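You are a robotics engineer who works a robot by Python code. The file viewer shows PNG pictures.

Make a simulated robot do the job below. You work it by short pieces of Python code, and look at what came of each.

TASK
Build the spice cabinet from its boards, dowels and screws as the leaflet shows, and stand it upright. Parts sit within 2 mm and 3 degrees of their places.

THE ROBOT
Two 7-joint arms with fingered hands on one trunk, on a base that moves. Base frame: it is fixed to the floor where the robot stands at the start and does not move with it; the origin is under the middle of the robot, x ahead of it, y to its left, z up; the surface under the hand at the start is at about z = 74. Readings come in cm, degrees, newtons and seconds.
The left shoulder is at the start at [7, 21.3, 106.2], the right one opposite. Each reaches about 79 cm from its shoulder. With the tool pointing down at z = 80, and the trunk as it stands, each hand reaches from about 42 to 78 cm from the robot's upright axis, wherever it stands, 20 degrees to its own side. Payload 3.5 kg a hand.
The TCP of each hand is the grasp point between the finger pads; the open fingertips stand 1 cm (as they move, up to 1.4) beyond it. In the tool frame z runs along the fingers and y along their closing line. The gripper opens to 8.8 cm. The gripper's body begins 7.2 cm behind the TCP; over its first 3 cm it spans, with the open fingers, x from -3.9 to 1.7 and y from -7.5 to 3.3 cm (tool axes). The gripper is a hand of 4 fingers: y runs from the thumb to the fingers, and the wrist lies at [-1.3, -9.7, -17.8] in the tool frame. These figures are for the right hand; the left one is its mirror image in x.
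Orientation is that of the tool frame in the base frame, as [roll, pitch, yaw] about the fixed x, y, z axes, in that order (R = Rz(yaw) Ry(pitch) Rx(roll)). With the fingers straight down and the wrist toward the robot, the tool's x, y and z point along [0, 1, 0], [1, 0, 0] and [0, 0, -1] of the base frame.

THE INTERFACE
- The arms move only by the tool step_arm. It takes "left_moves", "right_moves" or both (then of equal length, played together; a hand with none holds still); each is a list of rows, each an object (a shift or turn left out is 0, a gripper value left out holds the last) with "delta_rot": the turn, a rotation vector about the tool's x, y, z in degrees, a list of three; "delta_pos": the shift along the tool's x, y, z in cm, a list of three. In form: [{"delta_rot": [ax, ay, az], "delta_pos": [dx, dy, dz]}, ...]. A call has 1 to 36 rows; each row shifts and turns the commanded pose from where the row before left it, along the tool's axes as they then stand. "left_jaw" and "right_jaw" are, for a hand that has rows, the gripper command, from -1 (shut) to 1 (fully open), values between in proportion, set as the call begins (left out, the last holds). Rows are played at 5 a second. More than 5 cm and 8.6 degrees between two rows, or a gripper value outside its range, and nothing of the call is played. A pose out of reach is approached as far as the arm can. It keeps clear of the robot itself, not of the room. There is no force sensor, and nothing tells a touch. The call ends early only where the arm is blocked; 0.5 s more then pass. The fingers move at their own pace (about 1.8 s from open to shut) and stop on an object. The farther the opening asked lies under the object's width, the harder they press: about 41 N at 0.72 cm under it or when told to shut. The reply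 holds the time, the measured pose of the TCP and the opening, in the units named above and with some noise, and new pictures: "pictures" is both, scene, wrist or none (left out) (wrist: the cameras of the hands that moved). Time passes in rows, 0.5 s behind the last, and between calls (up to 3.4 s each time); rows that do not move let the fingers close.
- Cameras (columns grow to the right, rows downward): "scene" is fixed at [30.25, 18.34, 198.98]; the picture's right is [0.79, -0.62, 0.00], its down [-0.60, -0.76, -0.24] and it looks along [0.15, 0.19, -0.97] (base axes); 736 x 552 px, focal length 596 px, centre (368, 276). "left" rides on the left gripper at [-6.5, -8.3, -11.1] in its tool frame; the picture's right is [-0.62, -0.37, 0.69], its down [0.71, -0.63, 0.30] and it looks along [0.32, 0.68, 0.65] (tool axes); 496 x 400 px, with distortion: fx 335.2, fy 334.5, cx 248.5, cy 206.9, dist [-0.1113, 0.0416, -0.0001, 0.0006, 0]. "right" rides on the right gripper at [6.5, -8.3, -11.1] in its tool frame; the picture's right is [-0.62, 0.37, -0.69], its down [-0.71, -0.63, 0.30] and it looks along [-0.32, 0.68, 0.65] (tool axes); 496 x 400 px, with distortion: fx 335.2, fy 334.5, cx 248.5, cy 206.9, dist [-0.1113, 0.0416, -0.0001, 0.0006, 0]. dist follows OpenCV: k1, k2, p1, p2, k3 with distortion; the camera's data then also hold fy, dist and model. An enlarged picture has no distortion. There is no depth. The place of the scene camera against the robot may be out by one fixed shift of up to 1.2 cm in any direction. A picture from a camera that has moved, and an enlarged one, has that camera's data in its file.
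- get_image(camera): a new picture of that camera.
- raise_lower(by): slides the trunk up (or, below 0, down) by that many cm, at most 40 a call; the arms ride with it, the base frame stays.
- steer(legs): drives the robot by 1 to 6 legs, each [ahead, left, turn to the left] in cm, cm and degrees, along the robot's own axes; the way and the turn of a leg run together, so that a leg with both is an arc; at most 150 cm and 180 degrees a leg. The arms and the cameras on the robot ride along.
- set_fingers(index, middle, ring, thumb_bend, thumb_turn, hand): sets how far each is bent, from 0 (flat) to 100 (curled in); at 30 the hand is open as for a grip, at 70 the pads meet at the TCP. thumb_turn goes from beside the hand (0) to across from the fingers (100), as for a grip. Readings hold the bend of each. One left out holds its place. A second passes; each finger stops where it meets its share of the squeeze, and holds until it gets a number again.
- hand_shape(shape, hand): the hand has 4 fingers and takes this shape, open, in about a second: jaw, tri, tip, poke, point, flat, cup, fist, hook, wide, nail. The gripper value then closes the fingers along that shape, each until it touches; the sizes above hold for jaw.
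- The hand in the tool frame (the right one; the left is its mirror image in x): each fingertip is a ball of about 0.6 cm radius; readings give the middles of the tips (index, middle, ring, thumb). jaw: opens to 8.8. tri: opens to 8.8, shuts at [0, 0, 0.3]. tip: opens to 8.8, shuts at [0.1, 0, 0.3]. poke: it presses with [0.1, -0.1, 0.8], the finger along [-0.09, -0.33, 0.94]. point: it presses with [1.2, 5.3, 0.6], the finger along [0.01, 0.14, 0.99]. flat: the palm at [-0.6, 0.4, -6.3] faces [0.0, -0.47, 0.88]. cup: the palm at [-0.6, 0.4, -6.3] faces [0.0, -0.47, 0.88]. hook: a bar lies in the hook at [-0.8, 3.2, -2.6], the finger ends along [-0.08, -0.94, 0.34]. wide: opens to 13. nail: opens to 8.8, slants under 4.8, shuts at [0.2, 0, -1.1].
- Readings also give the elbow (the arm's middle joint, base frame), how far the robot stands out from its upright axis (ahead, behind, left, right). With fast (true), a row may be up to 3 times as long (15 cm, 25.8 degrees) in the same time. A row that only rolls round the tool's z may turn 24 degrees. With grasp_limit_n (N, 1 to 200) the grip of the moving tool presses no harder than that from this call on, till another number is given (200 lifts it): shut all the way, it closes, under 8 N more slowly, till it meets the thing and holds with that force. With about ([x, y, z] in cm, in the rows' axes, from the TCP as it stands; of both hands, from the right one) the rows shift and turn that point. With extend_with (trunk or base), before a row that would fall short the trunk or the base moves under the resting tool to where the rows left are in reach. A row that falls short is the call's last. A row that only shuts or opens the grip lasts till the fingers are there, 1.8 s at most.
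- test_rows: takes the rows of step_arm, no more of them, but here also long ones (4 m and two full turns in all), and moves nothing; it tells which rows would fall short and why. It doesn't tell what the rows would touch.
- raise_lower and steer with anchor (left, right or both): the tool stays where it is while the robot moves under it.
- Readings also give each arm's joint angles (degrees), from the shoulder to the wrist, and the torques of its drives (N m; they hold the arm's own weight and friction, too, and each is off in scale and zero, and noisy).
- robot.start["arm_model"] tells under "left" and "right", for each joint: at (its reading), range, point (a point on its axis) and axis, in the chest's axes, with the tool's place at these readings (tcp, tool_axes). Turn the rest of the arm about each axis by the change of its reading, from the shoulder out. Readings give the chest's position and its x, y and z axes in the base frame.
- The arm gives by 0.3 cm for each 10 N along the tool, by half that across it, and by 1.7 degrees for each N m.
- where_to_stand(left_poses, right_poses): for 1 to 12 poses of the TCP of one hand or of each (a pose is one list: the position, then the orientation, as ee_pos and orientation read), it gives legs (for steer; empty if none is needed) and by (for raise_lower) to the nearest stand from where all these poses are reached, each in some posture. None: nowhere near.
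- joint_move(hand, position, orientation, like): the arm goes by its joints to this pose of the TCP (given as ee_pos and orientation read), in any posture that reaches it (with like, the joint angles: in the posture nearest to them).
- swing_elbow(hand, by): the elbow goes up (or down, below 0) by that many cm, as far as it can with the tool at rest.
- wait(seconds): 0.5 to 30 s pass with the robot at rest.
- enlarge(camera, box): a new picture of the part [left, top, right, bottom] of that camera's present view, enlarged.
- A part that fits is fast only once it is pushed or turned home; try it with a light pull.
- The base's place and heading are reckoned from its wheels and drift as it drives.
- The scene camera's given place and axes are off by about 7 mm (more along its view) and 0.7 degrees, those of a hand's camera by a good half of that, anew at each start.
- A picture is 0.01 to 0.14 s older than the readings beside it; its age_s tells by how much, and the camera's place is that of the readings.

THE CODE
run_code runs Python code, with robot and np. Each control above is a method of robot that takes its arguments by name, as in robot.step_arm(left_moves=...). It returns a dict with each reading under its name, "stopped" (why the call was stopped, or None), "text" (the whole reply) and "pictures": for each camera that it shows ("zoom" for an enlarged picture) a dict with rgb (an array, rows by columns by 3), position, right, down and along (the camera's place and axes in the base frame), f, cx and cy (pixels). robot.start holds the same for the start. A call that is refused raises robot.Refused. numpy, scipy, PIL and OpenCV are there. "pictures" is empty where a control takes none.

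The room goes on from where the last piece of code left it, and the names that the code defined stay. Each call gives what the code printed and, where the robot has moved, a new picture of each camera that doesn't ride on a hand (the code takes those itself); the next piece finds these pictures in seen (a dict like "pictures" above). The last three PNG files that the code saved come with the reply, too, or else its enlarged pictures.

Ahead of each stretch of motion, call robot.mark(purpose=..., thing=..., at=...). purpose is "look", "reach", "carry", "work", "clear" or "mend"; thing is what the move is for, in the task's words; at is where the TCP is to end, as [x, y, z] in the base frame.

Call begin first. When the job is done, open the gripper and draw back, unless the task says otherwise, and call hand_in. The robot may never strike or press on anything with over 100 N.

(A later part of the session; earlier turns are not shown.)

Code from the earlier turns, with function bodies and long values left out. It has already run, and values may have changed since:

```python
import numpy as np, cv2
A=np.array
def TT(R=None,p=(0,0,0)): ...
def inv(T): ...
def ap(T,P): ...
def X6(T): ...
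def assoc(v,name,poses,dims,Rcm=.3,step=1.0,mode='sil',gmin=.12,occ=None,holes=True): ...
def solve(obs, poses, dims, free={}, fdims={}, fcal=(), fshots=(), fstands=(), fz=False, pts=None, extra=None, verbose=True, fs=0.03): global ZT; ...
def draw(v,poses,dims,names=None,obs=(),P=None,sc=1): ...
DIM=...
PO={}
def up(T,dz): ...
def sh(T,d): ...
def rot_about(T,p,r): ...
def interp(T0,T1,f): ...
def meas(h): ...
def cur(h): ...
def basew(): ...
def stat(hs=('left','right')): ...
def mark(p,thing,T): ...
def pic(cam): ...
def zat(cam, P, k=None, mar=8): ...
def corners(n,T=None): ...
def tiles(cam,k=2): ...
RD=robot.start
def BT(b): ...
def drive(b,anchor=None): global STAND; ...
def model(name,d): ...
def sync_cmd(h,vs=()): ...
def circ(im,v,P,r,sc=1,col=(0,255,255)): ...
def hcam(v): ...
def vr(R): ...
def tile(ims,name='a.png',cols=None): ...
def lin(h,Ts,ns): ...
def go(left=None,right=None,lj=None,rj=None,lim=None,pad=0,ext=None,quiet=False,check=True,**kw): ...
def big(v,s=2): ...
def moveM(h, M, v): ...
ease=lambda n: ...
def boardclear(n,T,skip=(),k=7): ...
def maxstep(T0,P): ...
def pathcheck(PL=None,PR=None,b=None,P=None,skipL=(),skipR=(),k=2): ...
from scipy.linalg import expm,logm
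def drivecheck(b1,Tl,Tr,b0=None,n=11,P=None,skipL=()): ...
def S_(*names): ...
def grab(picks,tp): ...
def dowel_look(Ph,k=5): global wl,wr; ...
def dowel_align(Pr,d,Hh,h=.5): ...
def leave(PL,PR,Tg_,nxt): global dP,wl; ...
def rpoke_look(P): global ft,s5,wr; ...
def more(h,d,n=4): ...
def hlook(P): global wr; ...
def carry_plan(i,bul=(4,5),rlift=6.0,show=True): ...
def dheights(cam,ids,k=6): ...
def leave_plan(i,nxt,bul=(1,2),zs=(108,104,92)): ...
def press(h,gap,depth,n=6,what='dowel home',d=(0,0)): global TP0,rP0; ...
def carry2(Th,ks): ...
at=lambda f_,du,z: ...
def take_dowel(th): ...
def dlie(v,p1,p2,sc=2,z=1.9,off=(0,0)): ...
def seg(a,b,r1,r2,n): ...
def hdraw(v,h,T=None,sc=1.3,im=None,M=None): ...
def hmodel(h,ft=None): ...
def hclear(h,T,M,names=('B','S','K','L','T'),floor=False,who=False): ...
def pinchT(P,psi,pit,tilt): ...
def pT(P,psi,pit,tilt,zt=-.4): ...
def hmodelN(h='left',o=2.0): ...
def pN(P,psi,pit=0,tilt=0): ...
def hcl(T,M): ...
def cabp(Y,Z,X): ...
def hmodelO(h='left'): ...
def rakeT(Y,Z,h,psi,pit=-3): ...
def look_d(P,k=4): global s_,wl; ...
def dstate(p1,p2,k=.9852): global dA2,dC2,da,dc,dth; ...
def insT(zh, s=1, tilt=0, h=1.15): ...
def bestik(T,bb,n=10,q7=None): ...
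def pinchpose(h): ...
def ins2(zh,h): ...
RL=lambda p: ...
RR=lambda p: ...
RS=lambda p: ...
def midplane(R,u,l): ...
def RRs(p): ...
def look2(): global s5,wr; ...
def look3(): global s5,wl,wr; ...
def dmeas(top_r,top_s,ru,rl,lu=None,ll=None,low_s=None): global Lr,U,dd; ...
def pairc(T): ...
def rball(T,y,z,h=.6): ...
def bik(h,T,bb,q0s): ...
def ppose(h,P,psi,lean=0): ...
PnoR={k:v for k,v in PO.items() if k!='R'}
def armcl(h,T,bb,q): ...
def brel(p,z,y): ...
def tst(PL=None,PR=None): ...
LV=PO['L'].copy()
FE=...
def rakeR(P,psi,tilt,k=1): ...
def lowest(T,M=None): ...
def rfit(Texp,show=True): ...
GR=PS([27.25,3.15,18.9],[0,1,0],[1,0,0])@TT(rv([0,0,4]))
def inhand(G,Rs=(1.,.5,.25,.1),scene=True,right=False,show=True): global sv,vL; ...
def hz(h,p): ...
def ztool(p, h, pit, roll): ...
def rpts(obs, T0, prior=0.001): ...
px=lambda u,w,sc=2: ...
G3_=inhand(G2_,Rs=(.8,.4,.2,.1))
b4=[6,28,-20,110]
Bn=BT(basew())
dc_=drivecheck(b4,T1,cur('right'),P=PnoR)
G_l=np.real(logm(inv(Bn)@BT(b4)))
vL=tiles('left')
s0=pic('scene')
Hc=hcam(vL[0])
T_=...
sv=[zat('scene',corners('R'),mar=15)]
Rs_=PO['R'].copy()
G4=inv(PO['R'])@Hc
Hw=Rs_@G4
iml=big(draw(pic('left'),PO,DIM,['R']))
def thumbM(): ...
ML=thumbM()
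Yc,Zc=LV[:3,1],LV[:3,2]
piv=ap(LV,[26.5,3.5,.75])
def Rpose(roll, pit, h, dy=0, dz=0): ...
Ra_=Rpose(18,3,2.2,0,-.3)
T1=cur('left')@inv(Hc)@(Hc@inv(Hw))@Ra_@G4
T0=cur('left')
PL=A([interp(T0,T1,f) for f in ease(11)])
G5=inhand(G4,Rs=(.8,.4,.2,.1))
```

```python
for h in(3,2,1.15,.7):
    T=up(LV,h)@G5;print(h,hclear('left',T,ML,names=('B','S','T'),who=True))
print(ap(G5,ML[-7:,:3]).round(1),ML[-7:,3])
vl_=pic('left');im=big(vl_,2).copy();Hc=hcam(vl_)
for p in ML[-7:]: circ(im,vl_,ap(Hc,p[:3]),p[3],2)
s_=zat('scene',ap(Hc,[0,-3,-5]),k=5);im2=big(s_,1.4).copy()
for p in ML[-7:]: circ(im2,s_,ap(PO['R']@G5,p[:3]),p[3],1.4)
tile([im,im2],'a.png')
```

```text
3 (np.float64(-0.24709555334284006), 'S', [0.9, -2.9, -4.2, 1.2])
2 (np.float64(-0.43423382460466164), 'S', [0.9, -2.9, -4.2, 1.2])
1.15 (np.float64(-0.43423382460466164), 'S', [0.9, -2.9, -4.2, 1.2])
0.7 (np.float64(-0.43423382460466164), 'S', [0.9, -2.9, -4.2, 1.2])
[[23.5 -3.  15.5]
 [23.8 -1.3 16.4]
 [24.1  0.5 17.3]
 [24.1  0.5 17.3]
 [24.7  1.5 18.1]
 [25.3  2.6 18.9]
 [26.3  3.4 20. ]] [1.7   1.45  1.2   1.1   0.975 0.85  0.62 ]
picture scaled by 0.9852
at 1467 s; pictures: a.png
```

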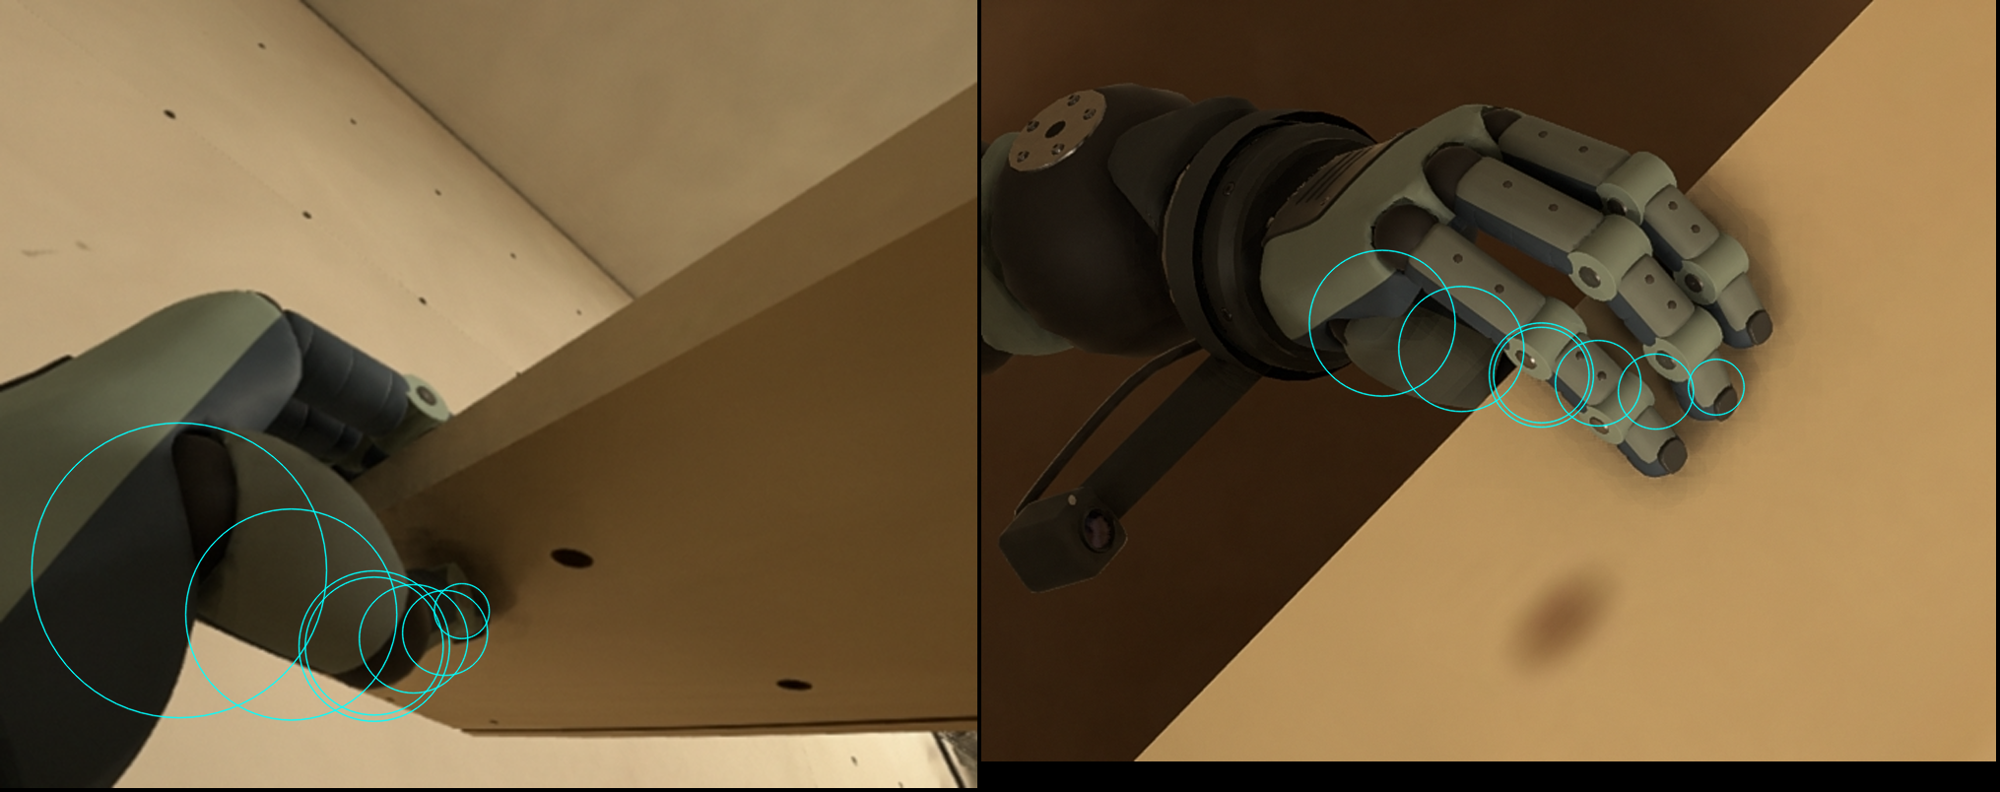

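```python
Hc=hcam(vL[0]);Rn=PO['R'].copy();Rland=sh(Rn,-.55*A([0,0,1.])-.1*Zc)
pt=ap(G5,[.9,.3,.1]);print(pt)
def blendG(G,f):
    Rm=interp(G,GR,f)[:3,:3];return TT(Rm,pt-Rm@A([.9-.5*f,.3-.3*f,.1]))
Rend=Rpose(2.5,0,1.03,0,-.1)
PLw=[Rland@G5]+[ (lambda Rm:sh(Rm,ap(Rland,[26.5,3.5,.75])+f*(ap(Rend,[26.5,3.5,.75])-ap(Rland,[26.5,3.5,.75]))-ap(Rm,[26.5,3.5,.75])))(interp(Rland,Rend,f))@blendG(G5,.55*f) for f in ease(12)]
PL=A([cur('left')@inv(Hc)@T for T in PLw]);PL=A(list(lin('left',[PL[0]],[3]))+list(PL[1:]))
print([round(float(hclear('left',T,ML,names=('B','S','T'))),1) for T in PL[::2]],maxstep(cur('left'),PL))
go(left=PL,pad=2)
print(RD['left_fingertips'],RD['left_bend']);G6=inhand(blendG(G5,.55),Rs=(1.2,.6,.3,.15,.1))
def rstate(T=None):
    T=PO['R'] if T is None else T;D=ap(inv(LV)@T,[[26.5,3.5,.75],[26.5,3,15.75],[26.5,10.1,15.75],[26.5,3.5,33.25]])-[[26.5,3.5,.75],[26.5,3,15.75],[26.5,10.1,15.75],[26.5,3.5,33.25]];print('holes B,Sf,Sr,T (height,dY,dZ)',D.round(2).tolist());return D
rstate();print('vs nominal',X6(inv(GR)@G6).round(1))
```

```text
[27.94809526  3.39584896 19.59759157]
[3.2, 2.8, 2.6, 2.1, 1.4, 1.1, 1.2, 1.3] (np.float64(0.6981647025921792), np.float64(1.1777993822378439))
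left t 1470 p [ 56.75  13.1  103.79] dp [ 0.1   0.09 -0.06] dr [ 0.02 -0.24  0.15] open 0.26 q [61, 37, 83, 87, -68, -27, -80] elb [46. 52. 97.]
[[-0.51, 0.65, 0.29], [1.24, 1.01, 0.39], [2.36, 1.2, -0.14], [0.57, -1.21, 0.01]] [69.0, 66.0, 66.0, 64.0, 100.0]
edges 166 med 0.012 p90 0.031 | pts 6 med 0.019 max 0.068
grip change (tool axes) [-0.05 -0.41 -0.11 -2.93 -0.94  1.99] grip [27.53  3.3  18.82] board normal [-0.011 -0.046  0.999]
picture scaled by 0.9852
holes B,Sf,Sr,T (height,dY,dZ) [[2.2, 0.0, -0.22], [2.34, 0.07, -0.22], [2.0, 0.06, -0.24], [2.44, 0.14, -0.22]]
vs nominal [ -0.1   0.3   0.1 -12.    2.4 -13.6]
at 1470 s; pictures: scene, a.png
```

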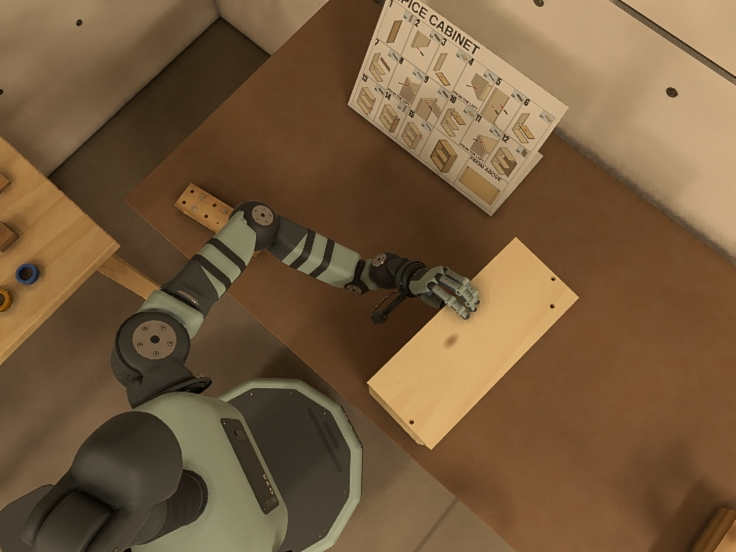

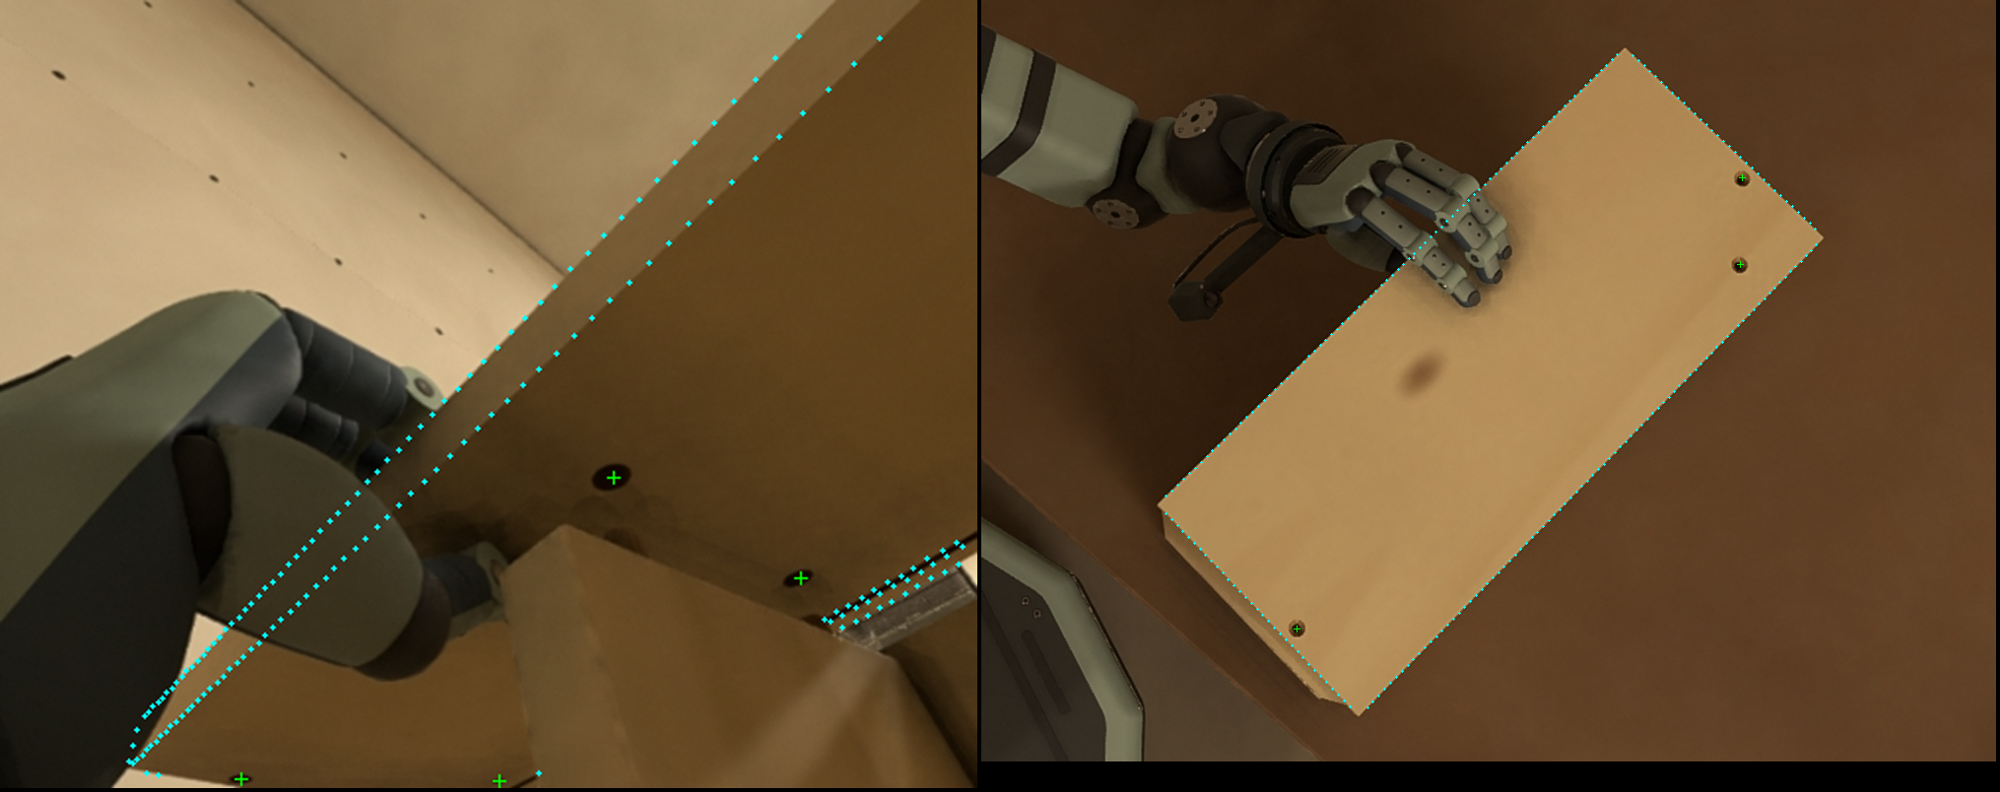

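```python
def rfull(Rs=(.3,.15,.08),show=True,guess=None):
    global vL,sv,G7,Hc
    vL=tiles('left');Hc=hcam(vL[0])
    if guess is not None: PO['R']=Hc@inv(guess)
    sv=[zat('scene',ap(LV,[[28,0,z],[28,14,z],[28,0,z+9],[28,14,z+9]]),mar=12) for z in(0,25)]
    for Rc in Rs:
        ob=sum([assoc(v,'R',PO,DIM,Rc,mode='sil',step=.6) for v in vL+sv],[])+sum([assoc(v,k,PO,DIM,Rc,mode='sil',step=.5) for v in vL for k in('S','T','K','B')],[])
        solve(ob,PO,DIM,{'R':'6'},fshots=[vL[0]['shot']],fs=max(Rc/5,.02),verbose=Rc==Rs[-1])
    Hc=hcam(vL[0]);G7=inv(PO['R'])@Hc;D=rstate();print('hand-FK',(Hc[:3,3]-meas('left')[:3,3]).round(2),'grip vs nominal',X6(inv(GR)@G7).round(1),RD['left_fingertips'])
    if show:
        w=zat('left',ap(LV,[[27.5,0,15.75],[27.5,12,15.75],[25,0,15.75]]),k=2.2)
        tile([draw(w,PO,DIM,['R','S','K','T'],sc=2.4,P=ap(LV,[FE['Sf'],FE['Sr']]))],'a.png');tile([draw(x,PO,DIM,['R','B','L'],sc=1.3) for x in sv],'b.png')
    return D
D=rfull()
```

```text
edges 254 med 0.005 p90 0.024 | pts 6 med 0.006 max 0.035
holes B,Sf,Sr,T (height,dY,dZ) [[2.29, -0.01, -0.25], [2.39, 0.06, -0.24], [2.05, 0.05, -0.28], [2.45, 0.15, -0.25]]
hand-FK [-0.22 -0.13  0.08] grip vs nominal [ -0.1   0.3   0.1 -12.1   2.3 -13.6] [[-0.51, 0.65, 0.29], [1.24, 1.01, 0.39], [2.36, 1.2, -0.14], [0.57, -1.21, 0.01]]
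at 1470 s; pictures: a.png, b.png
```

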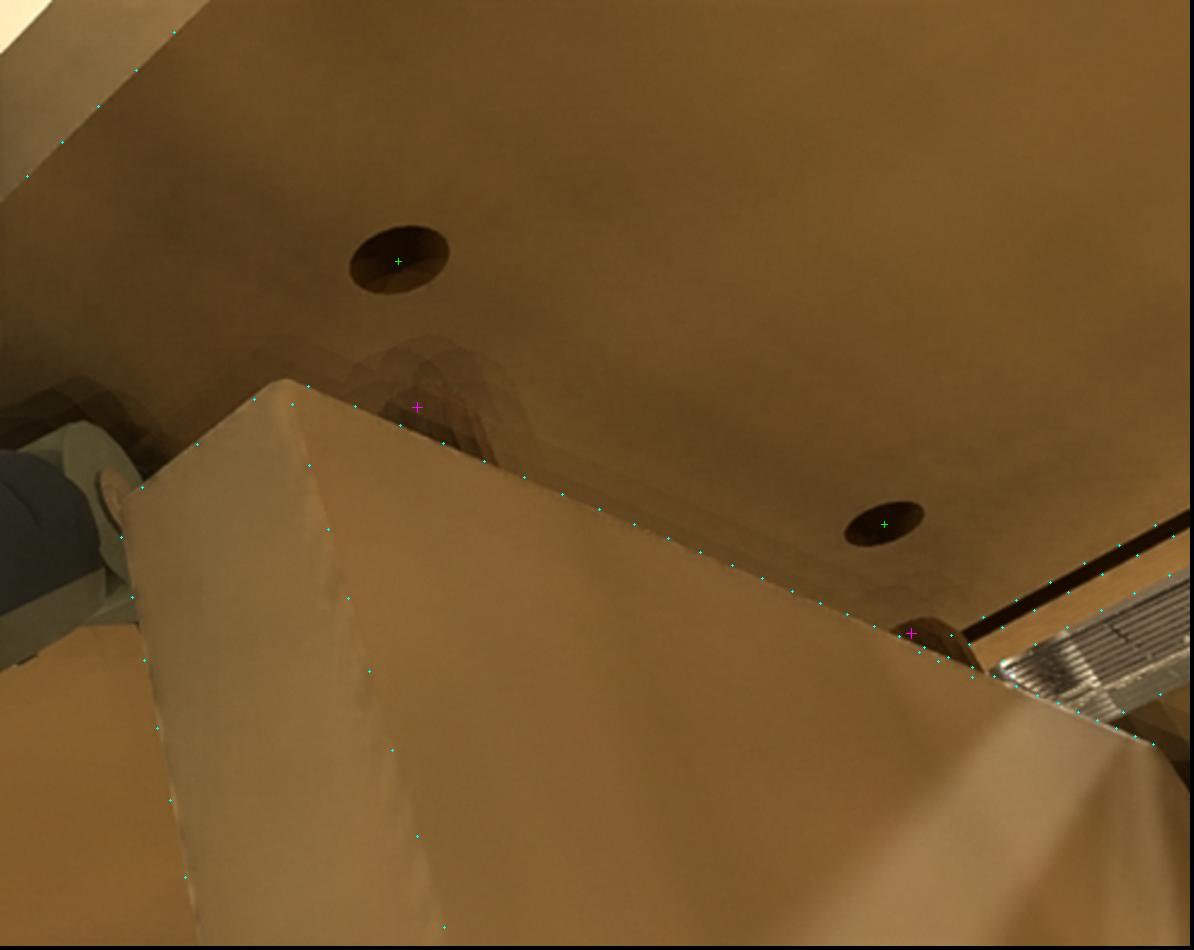

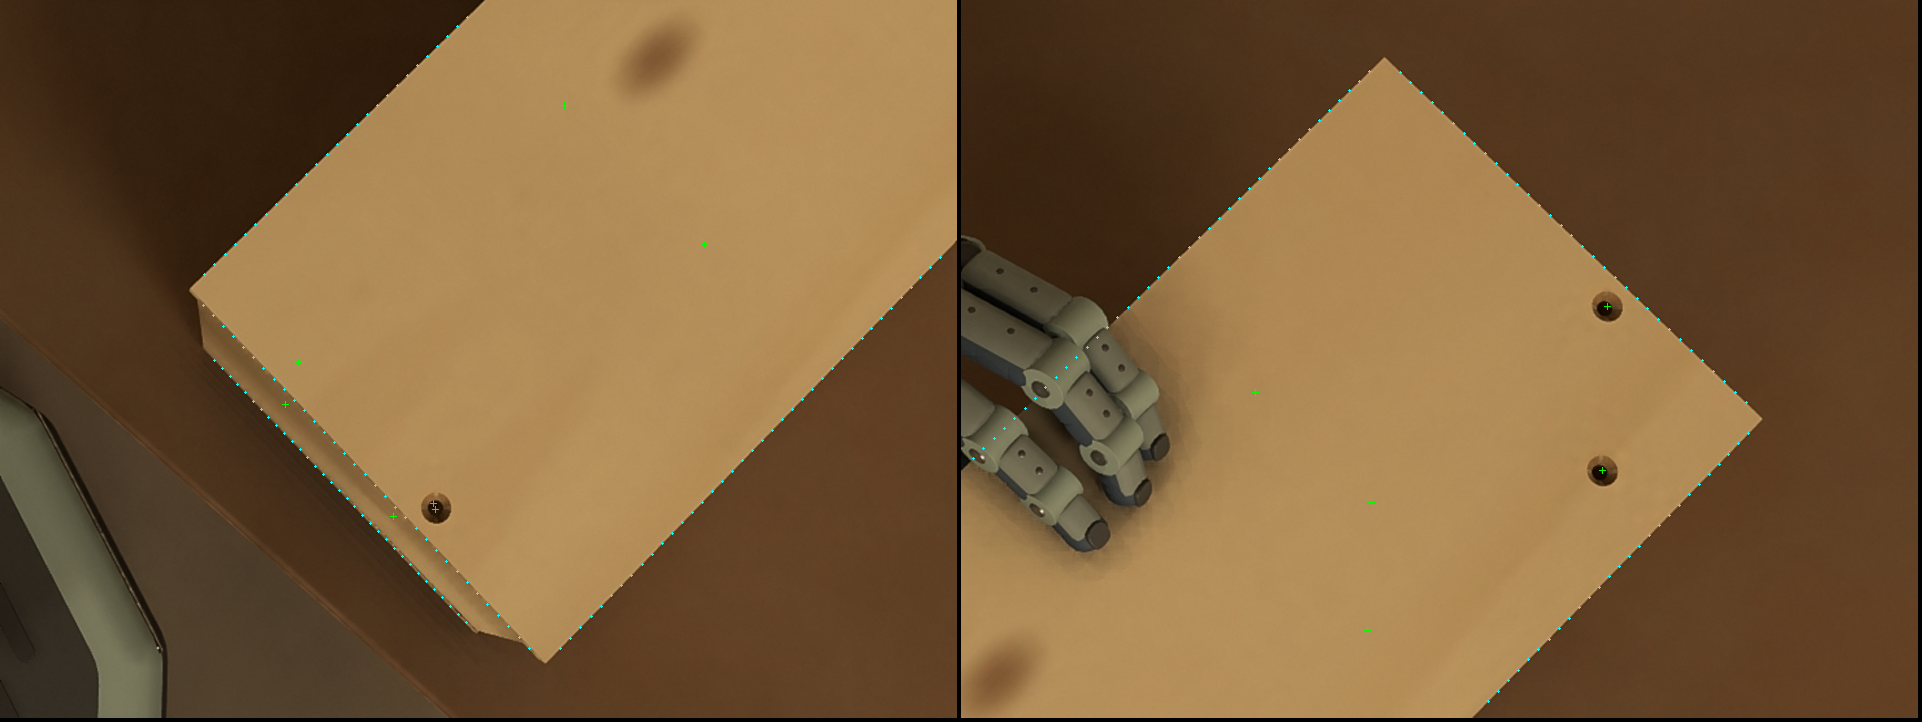

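```python
T1=moveM('left',up(LV,1.5)@inv(PO['R']),vL[0])
go(left=lin('left',[T1],[5]),pad=1);PO['R']=up(LV,1.5);D=rfull(Rs=(.6,.3,.15,.08),guess=G7)
```

```text
left t 1472 p [ 56.95  13.11 103.01] dp [ 0.04 -0.    0.05] dr [ 0.11 -0.57 -0.07] open 0.31 q [57, 34, 87, 82, -70, -30, -78] elb [45. 51. 96.]
edges 252 med 0.006 p90 0.014 | pts 5 med 0.009 max 0.046
holes B,Sf,Sr,T (height,dY,dZ) [[2.4, 0.05, -0.32], [1.81, -0.01, -0.33], [1.91, -0.01, -0.3], [1.13, -0.08, -0.34]]
hand-FK [-0.18  0.07  0.04] grip vs nominal [  0.1   0.1   0.1 -11.2   1.7 -11.1] [[-0.51, 0.65, 0.29], [1.29, 1.06, 0.34], [2.43, 1.29, -0.01], [0.13, -1.24, 0.22]]
at 1472 s; pictures: scene, a.png, b.png
```

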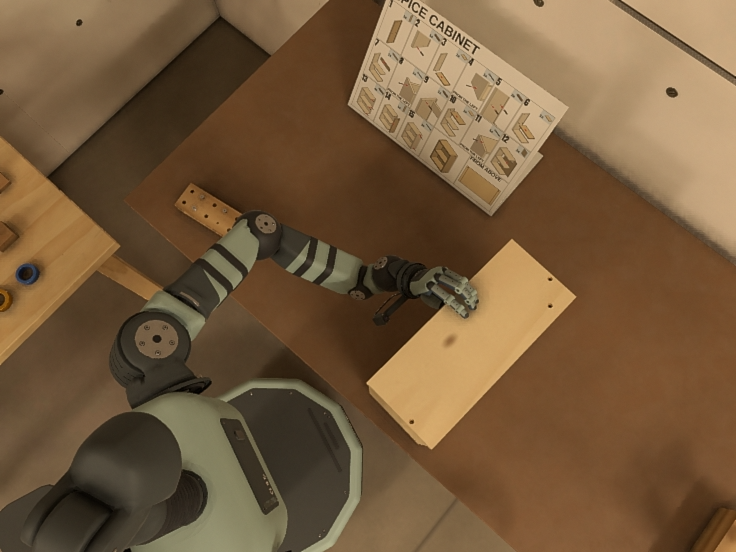

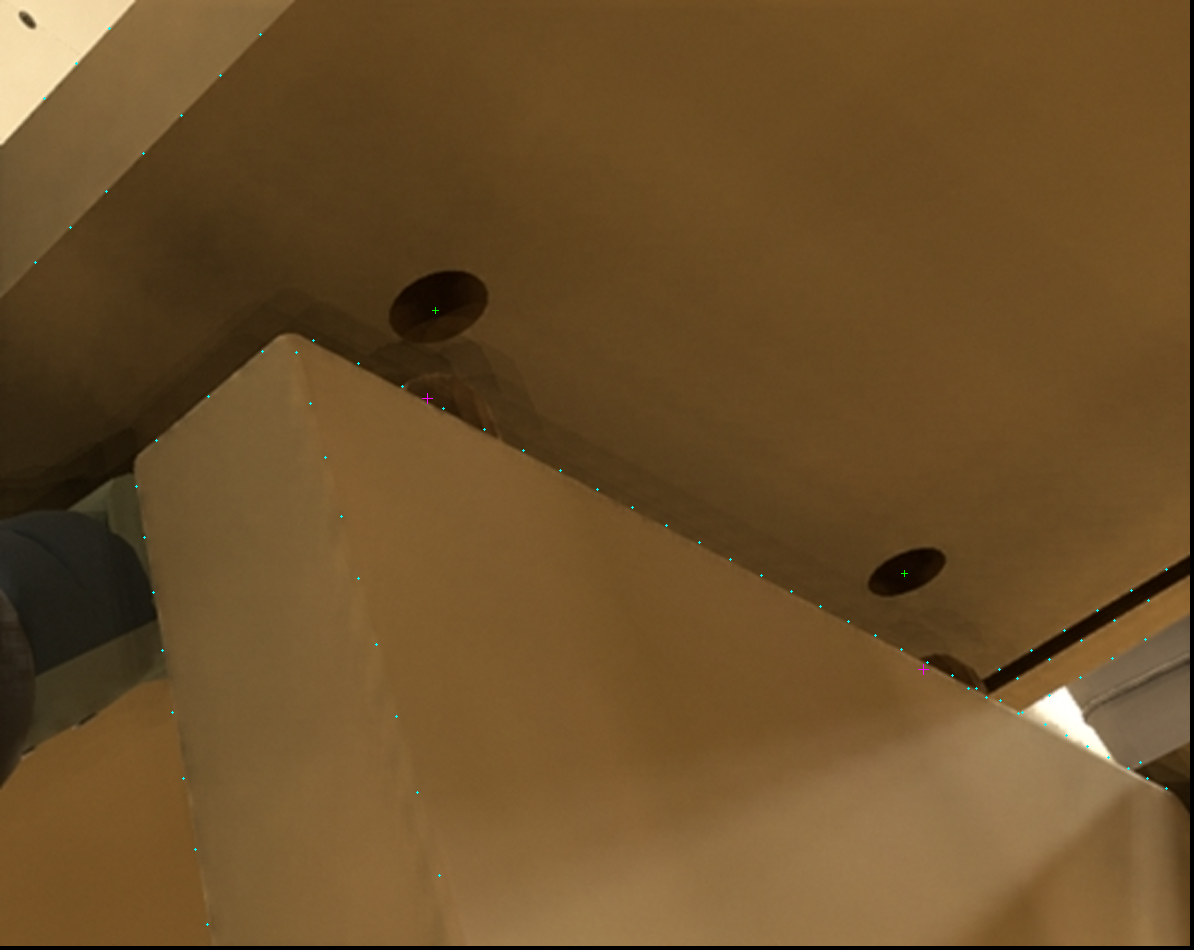

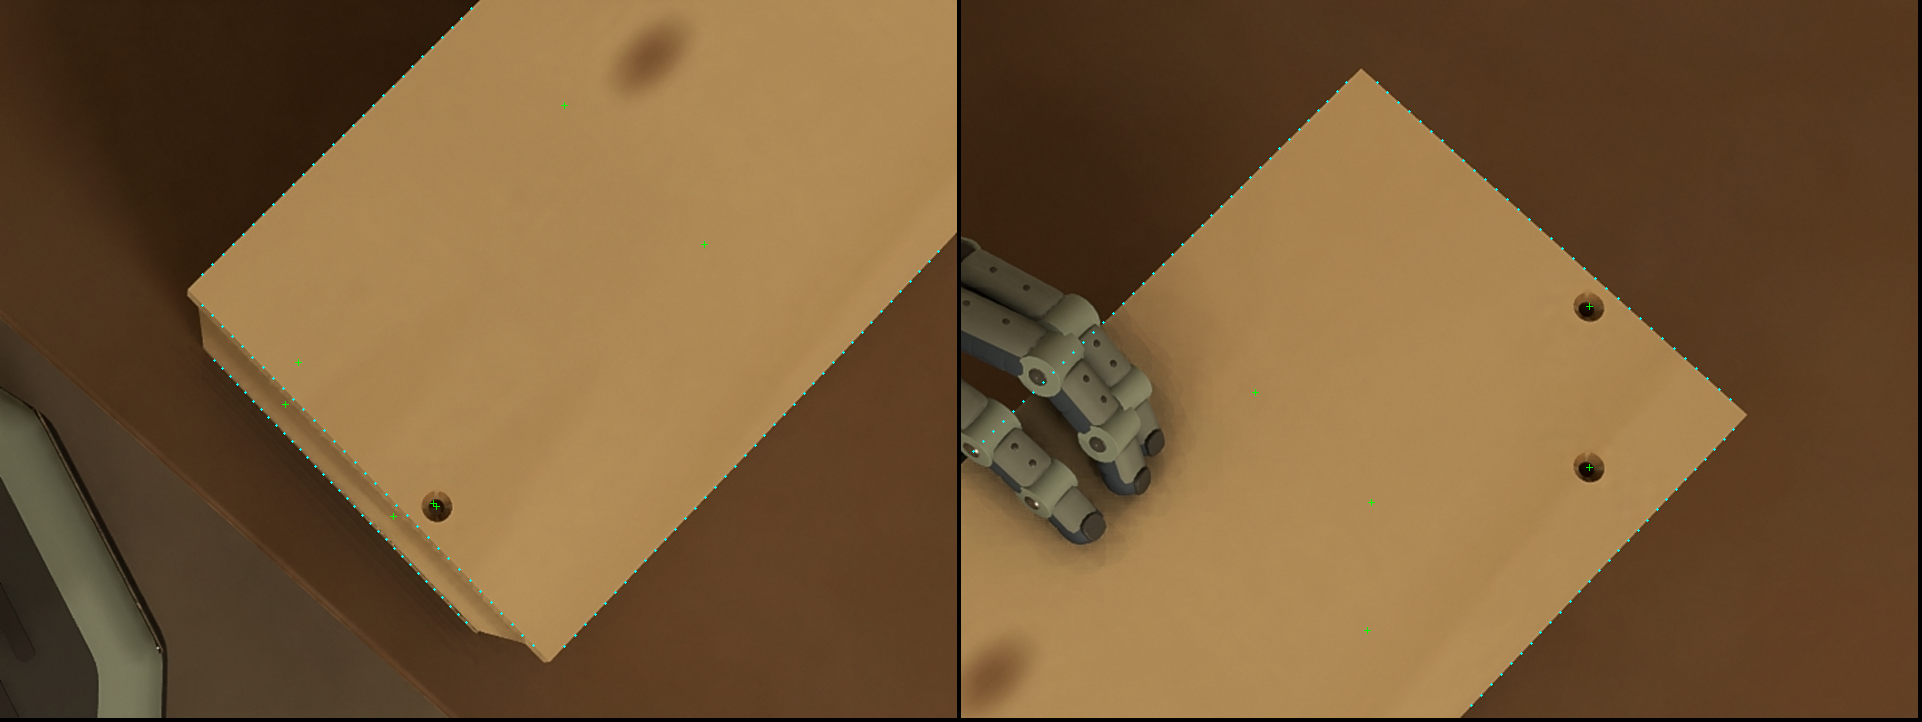

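```python
T1=sh(cur('left'),.34*Zc+.03*Yc+[0,0,-.15])
go(left=lin('left',[T1],[4]),pad=1);D=rfull(Rs=(.5,.25,.12,.08),guess=G7)
```

```text
left t 1473 p [ 57.51  12.88 102.71] dp [ 0.26 -0.17 -0.1 ] dr [ 0.14 -0.07  0.03] open 0.37 q [57, 34, 87, 82, -70, -30, -78] elb [45. 51. 95.]
edges 261 med 0.005 p90 0.014 | pts 4 med 0.009 max 0.044
holes B,Sf,Sr,T (height,dY,dZ) [[2.24, 0.26, 0.05], [1.59, 0.14, 0.04], [1.61, 0.14, 0.09], [0.84, 0.01, 0.02]]
hand-FK [-0.35  0.11  0.1 ] grip vs nominal [  0.2   0.1   0.1 -11.8   1.6 -11.4] [[-0.46, 0.87, 0.37], [0.87, 0.93, 0.27], [2.27, 1.32, 0.01], [0.04, -1.21, 0.26]]
at 1473 s; pictures: scene, a.png, b.png
```

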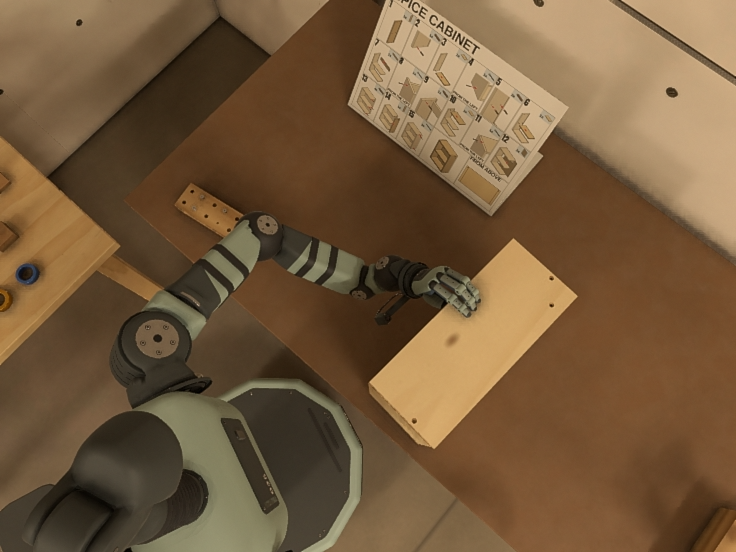

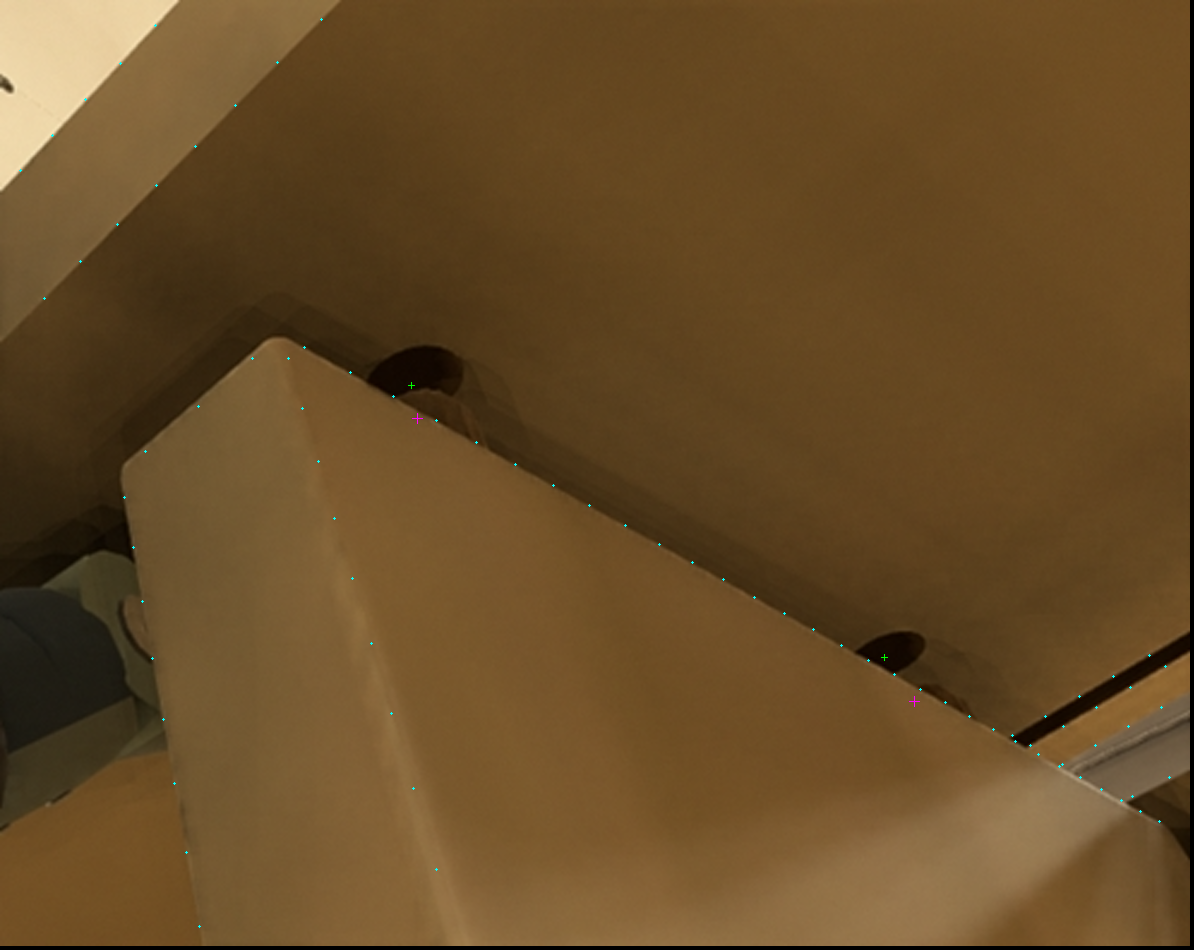

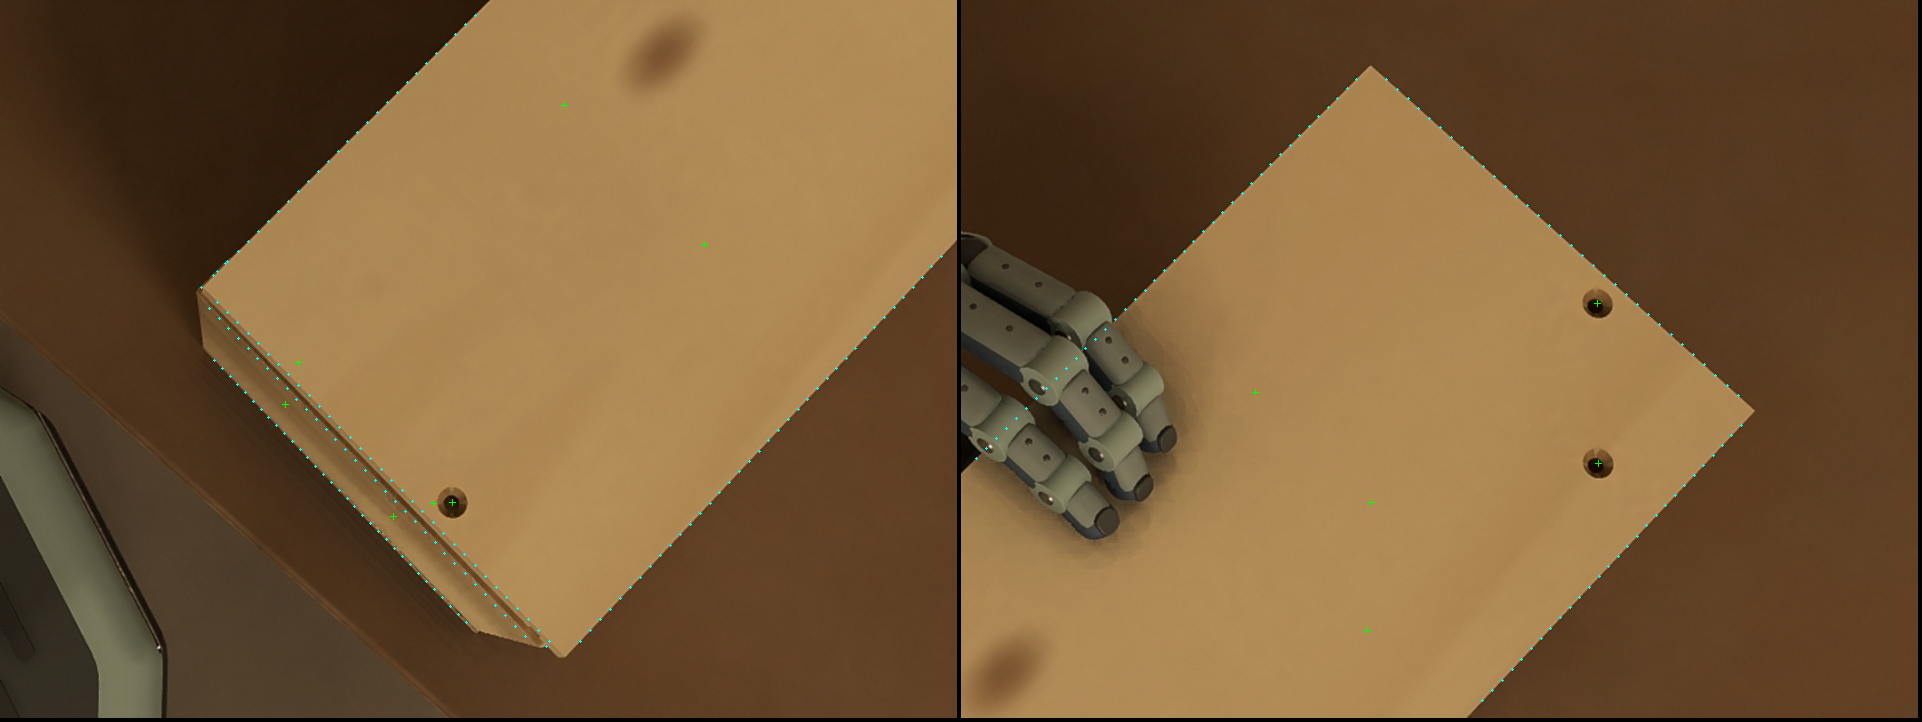

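```python
pT_=ap(LV,[26.5,3.5,33.25])
def Rtilt(hT,hS):
    a=np.degrees(np.arctan2(hS-hT,17.5));s=np.sign(np.cross(Yc,-Zc)[2]);return up(rot_about(LV,pT_,a*s*Yc),hT)
Rt=Rtilt(.84,1.25);rstate(Rt)
T1=moveM('left',Rt@inv(PO['R']),vL[0])
go(left=lin('left',[T1],[4]),pad=1);D=rfull(Rs=(.4,.2,.12,.08),guess=G7)
```

```text
holes B,Sf,Sr,T (height,dY,dZ) [[1.6, -0.0, 0.01], [1.25, -0.0, 0.0], [1.25, -0.0, 0.0], [0.84, -0.0, 0.0]]
left t 1474 p [ 57.38  13.23 102.42] dp [ 0.17  0.06 -0.11] dr [-0.17 -0.03  0.01] open 0.37 q [56, 33, 87, 80, -71, -32, -77] elb [45. 50. 95.]
edges 259 med 0.004 p90 0.024 | pts 4 med 0.017 max 0.050
holes B,Sf,Sr,T (height,dY,dZ) [[1.6, -0.11, -0.0], [1.28, -0.05, -0.0], [1.32, -0.05, -0.03], [0.91, 0.01, -0.01]]
hand-FK [-0.23 -0.09  0.18] grip vs nominal [  0.2   0.1   0.1 -11.8   1.9 -11.5] [[-0.46, 0.87, 0.37], [0.87, 0.93, 0.27], [2.27, 1.32, 0.01], [0.04, -1.21, 0.26]]
at 1474 s; pictures: scene, a.png, b.png
```

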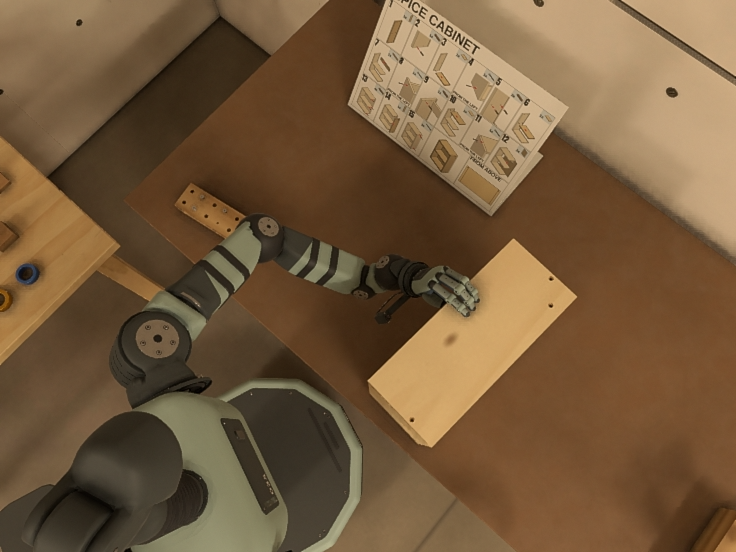

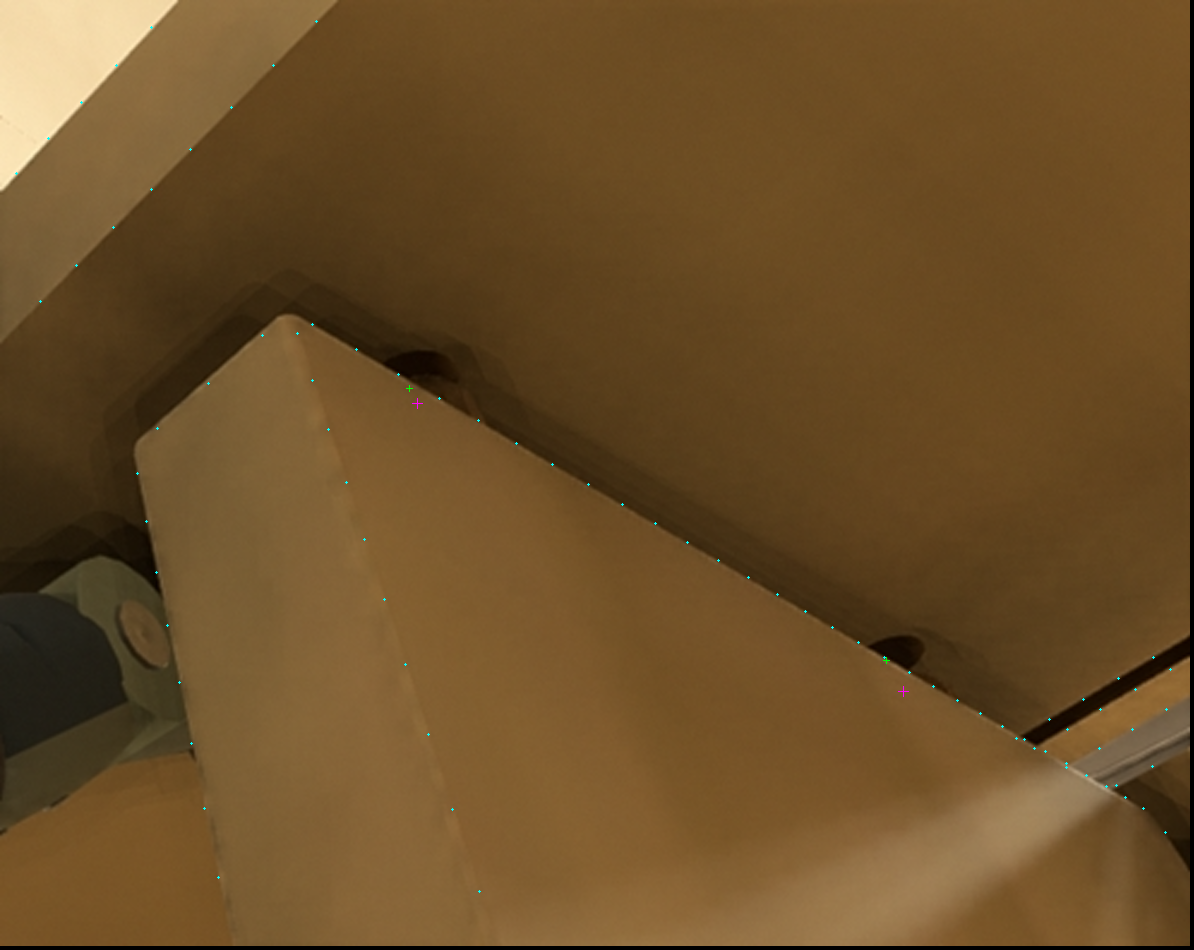

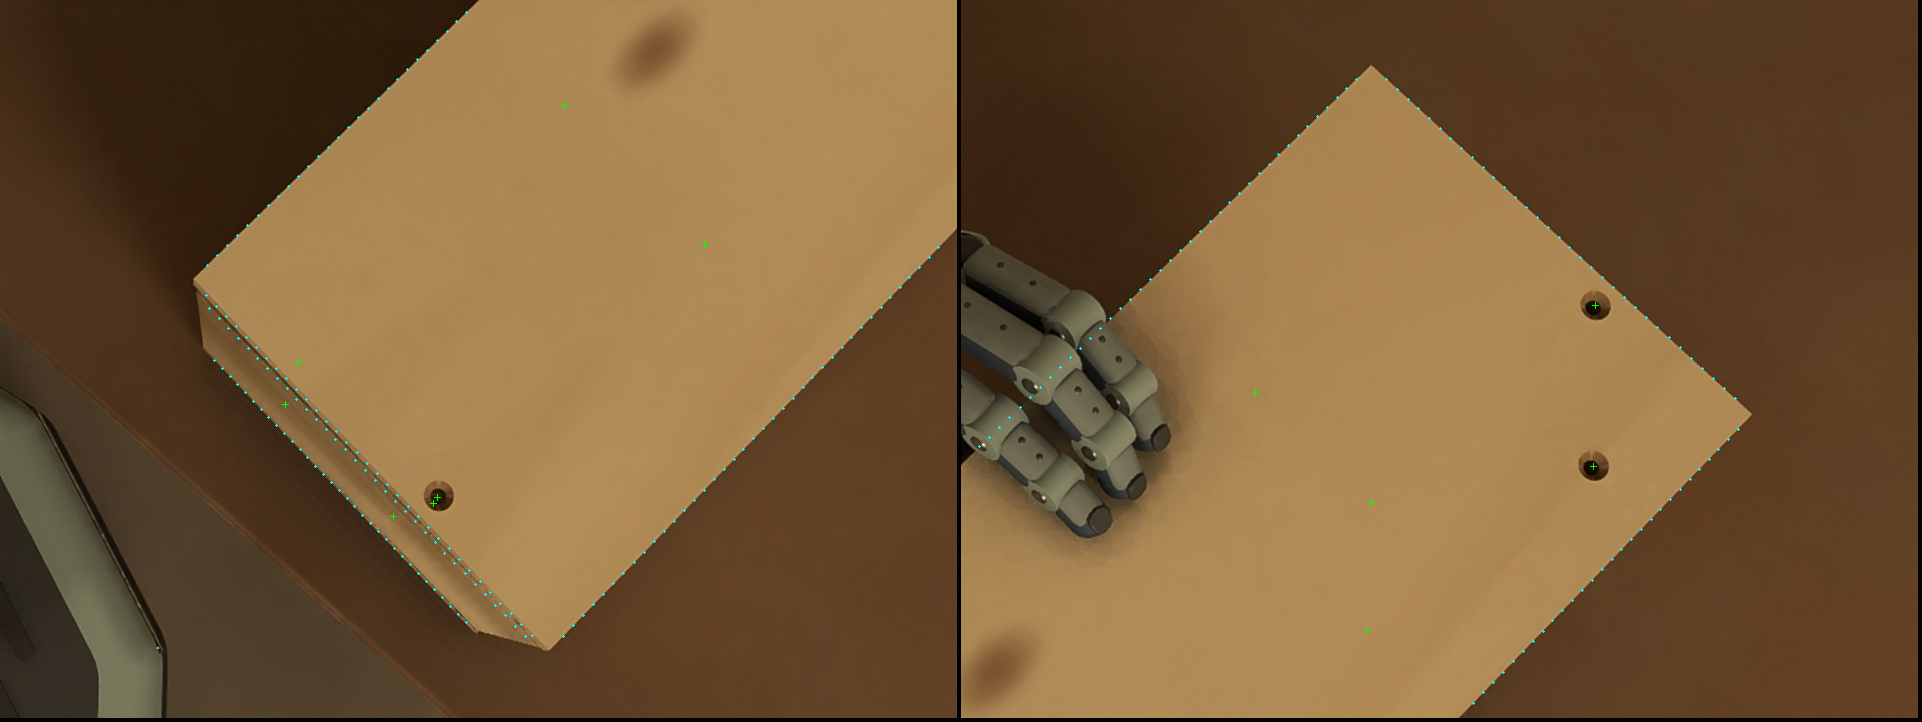

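```python
Rt=sh(Rtilt(.8,.78),-.015*Yc)
T1=moveM('left',Rt@inv(PO['R']),vL[0]);mark('work','right side board onto the dowels',up(T1,-.35))
go(left=lin('left',[T1,up(T1,-.35)],[5,3]),pad=1);D=rfull(Rs=(.4,.2,.12,.08),guess=G7)
```

```text
left t 1476 p [ 57.35  13.12 102.02] dp [ 0.16 -0.02  0.27] dr [-0.21 -0.24  0.06] open 0.38 q [56, 32, 87, 78, -72, -34, -76] elb [45. 50. 95.]
edges 266 med 0.006 p90 0.024 | pts 4 med 0.007 max 0.040
holes B,Sf,Sr,T (height,dY,dZ) [[0.63, -0.03, 0.03], [0.7, -0.01, 0.03], [0.67, -0.01, 0.02], [0.77, 0.0, 0.03]]
hand-FK [-0.27  0.04 -0.03] grip vs nominal [  0.1   0.    0.  -12.    2.  -11.4] [[-0.46, 0.87, 0.37], [0.87, 0.93, 0.27], [2.45, 1.34, -0.02], [0.04, -1.21, 0.26]]
at 1476 s; pictures: scene, a.png, b.png
```

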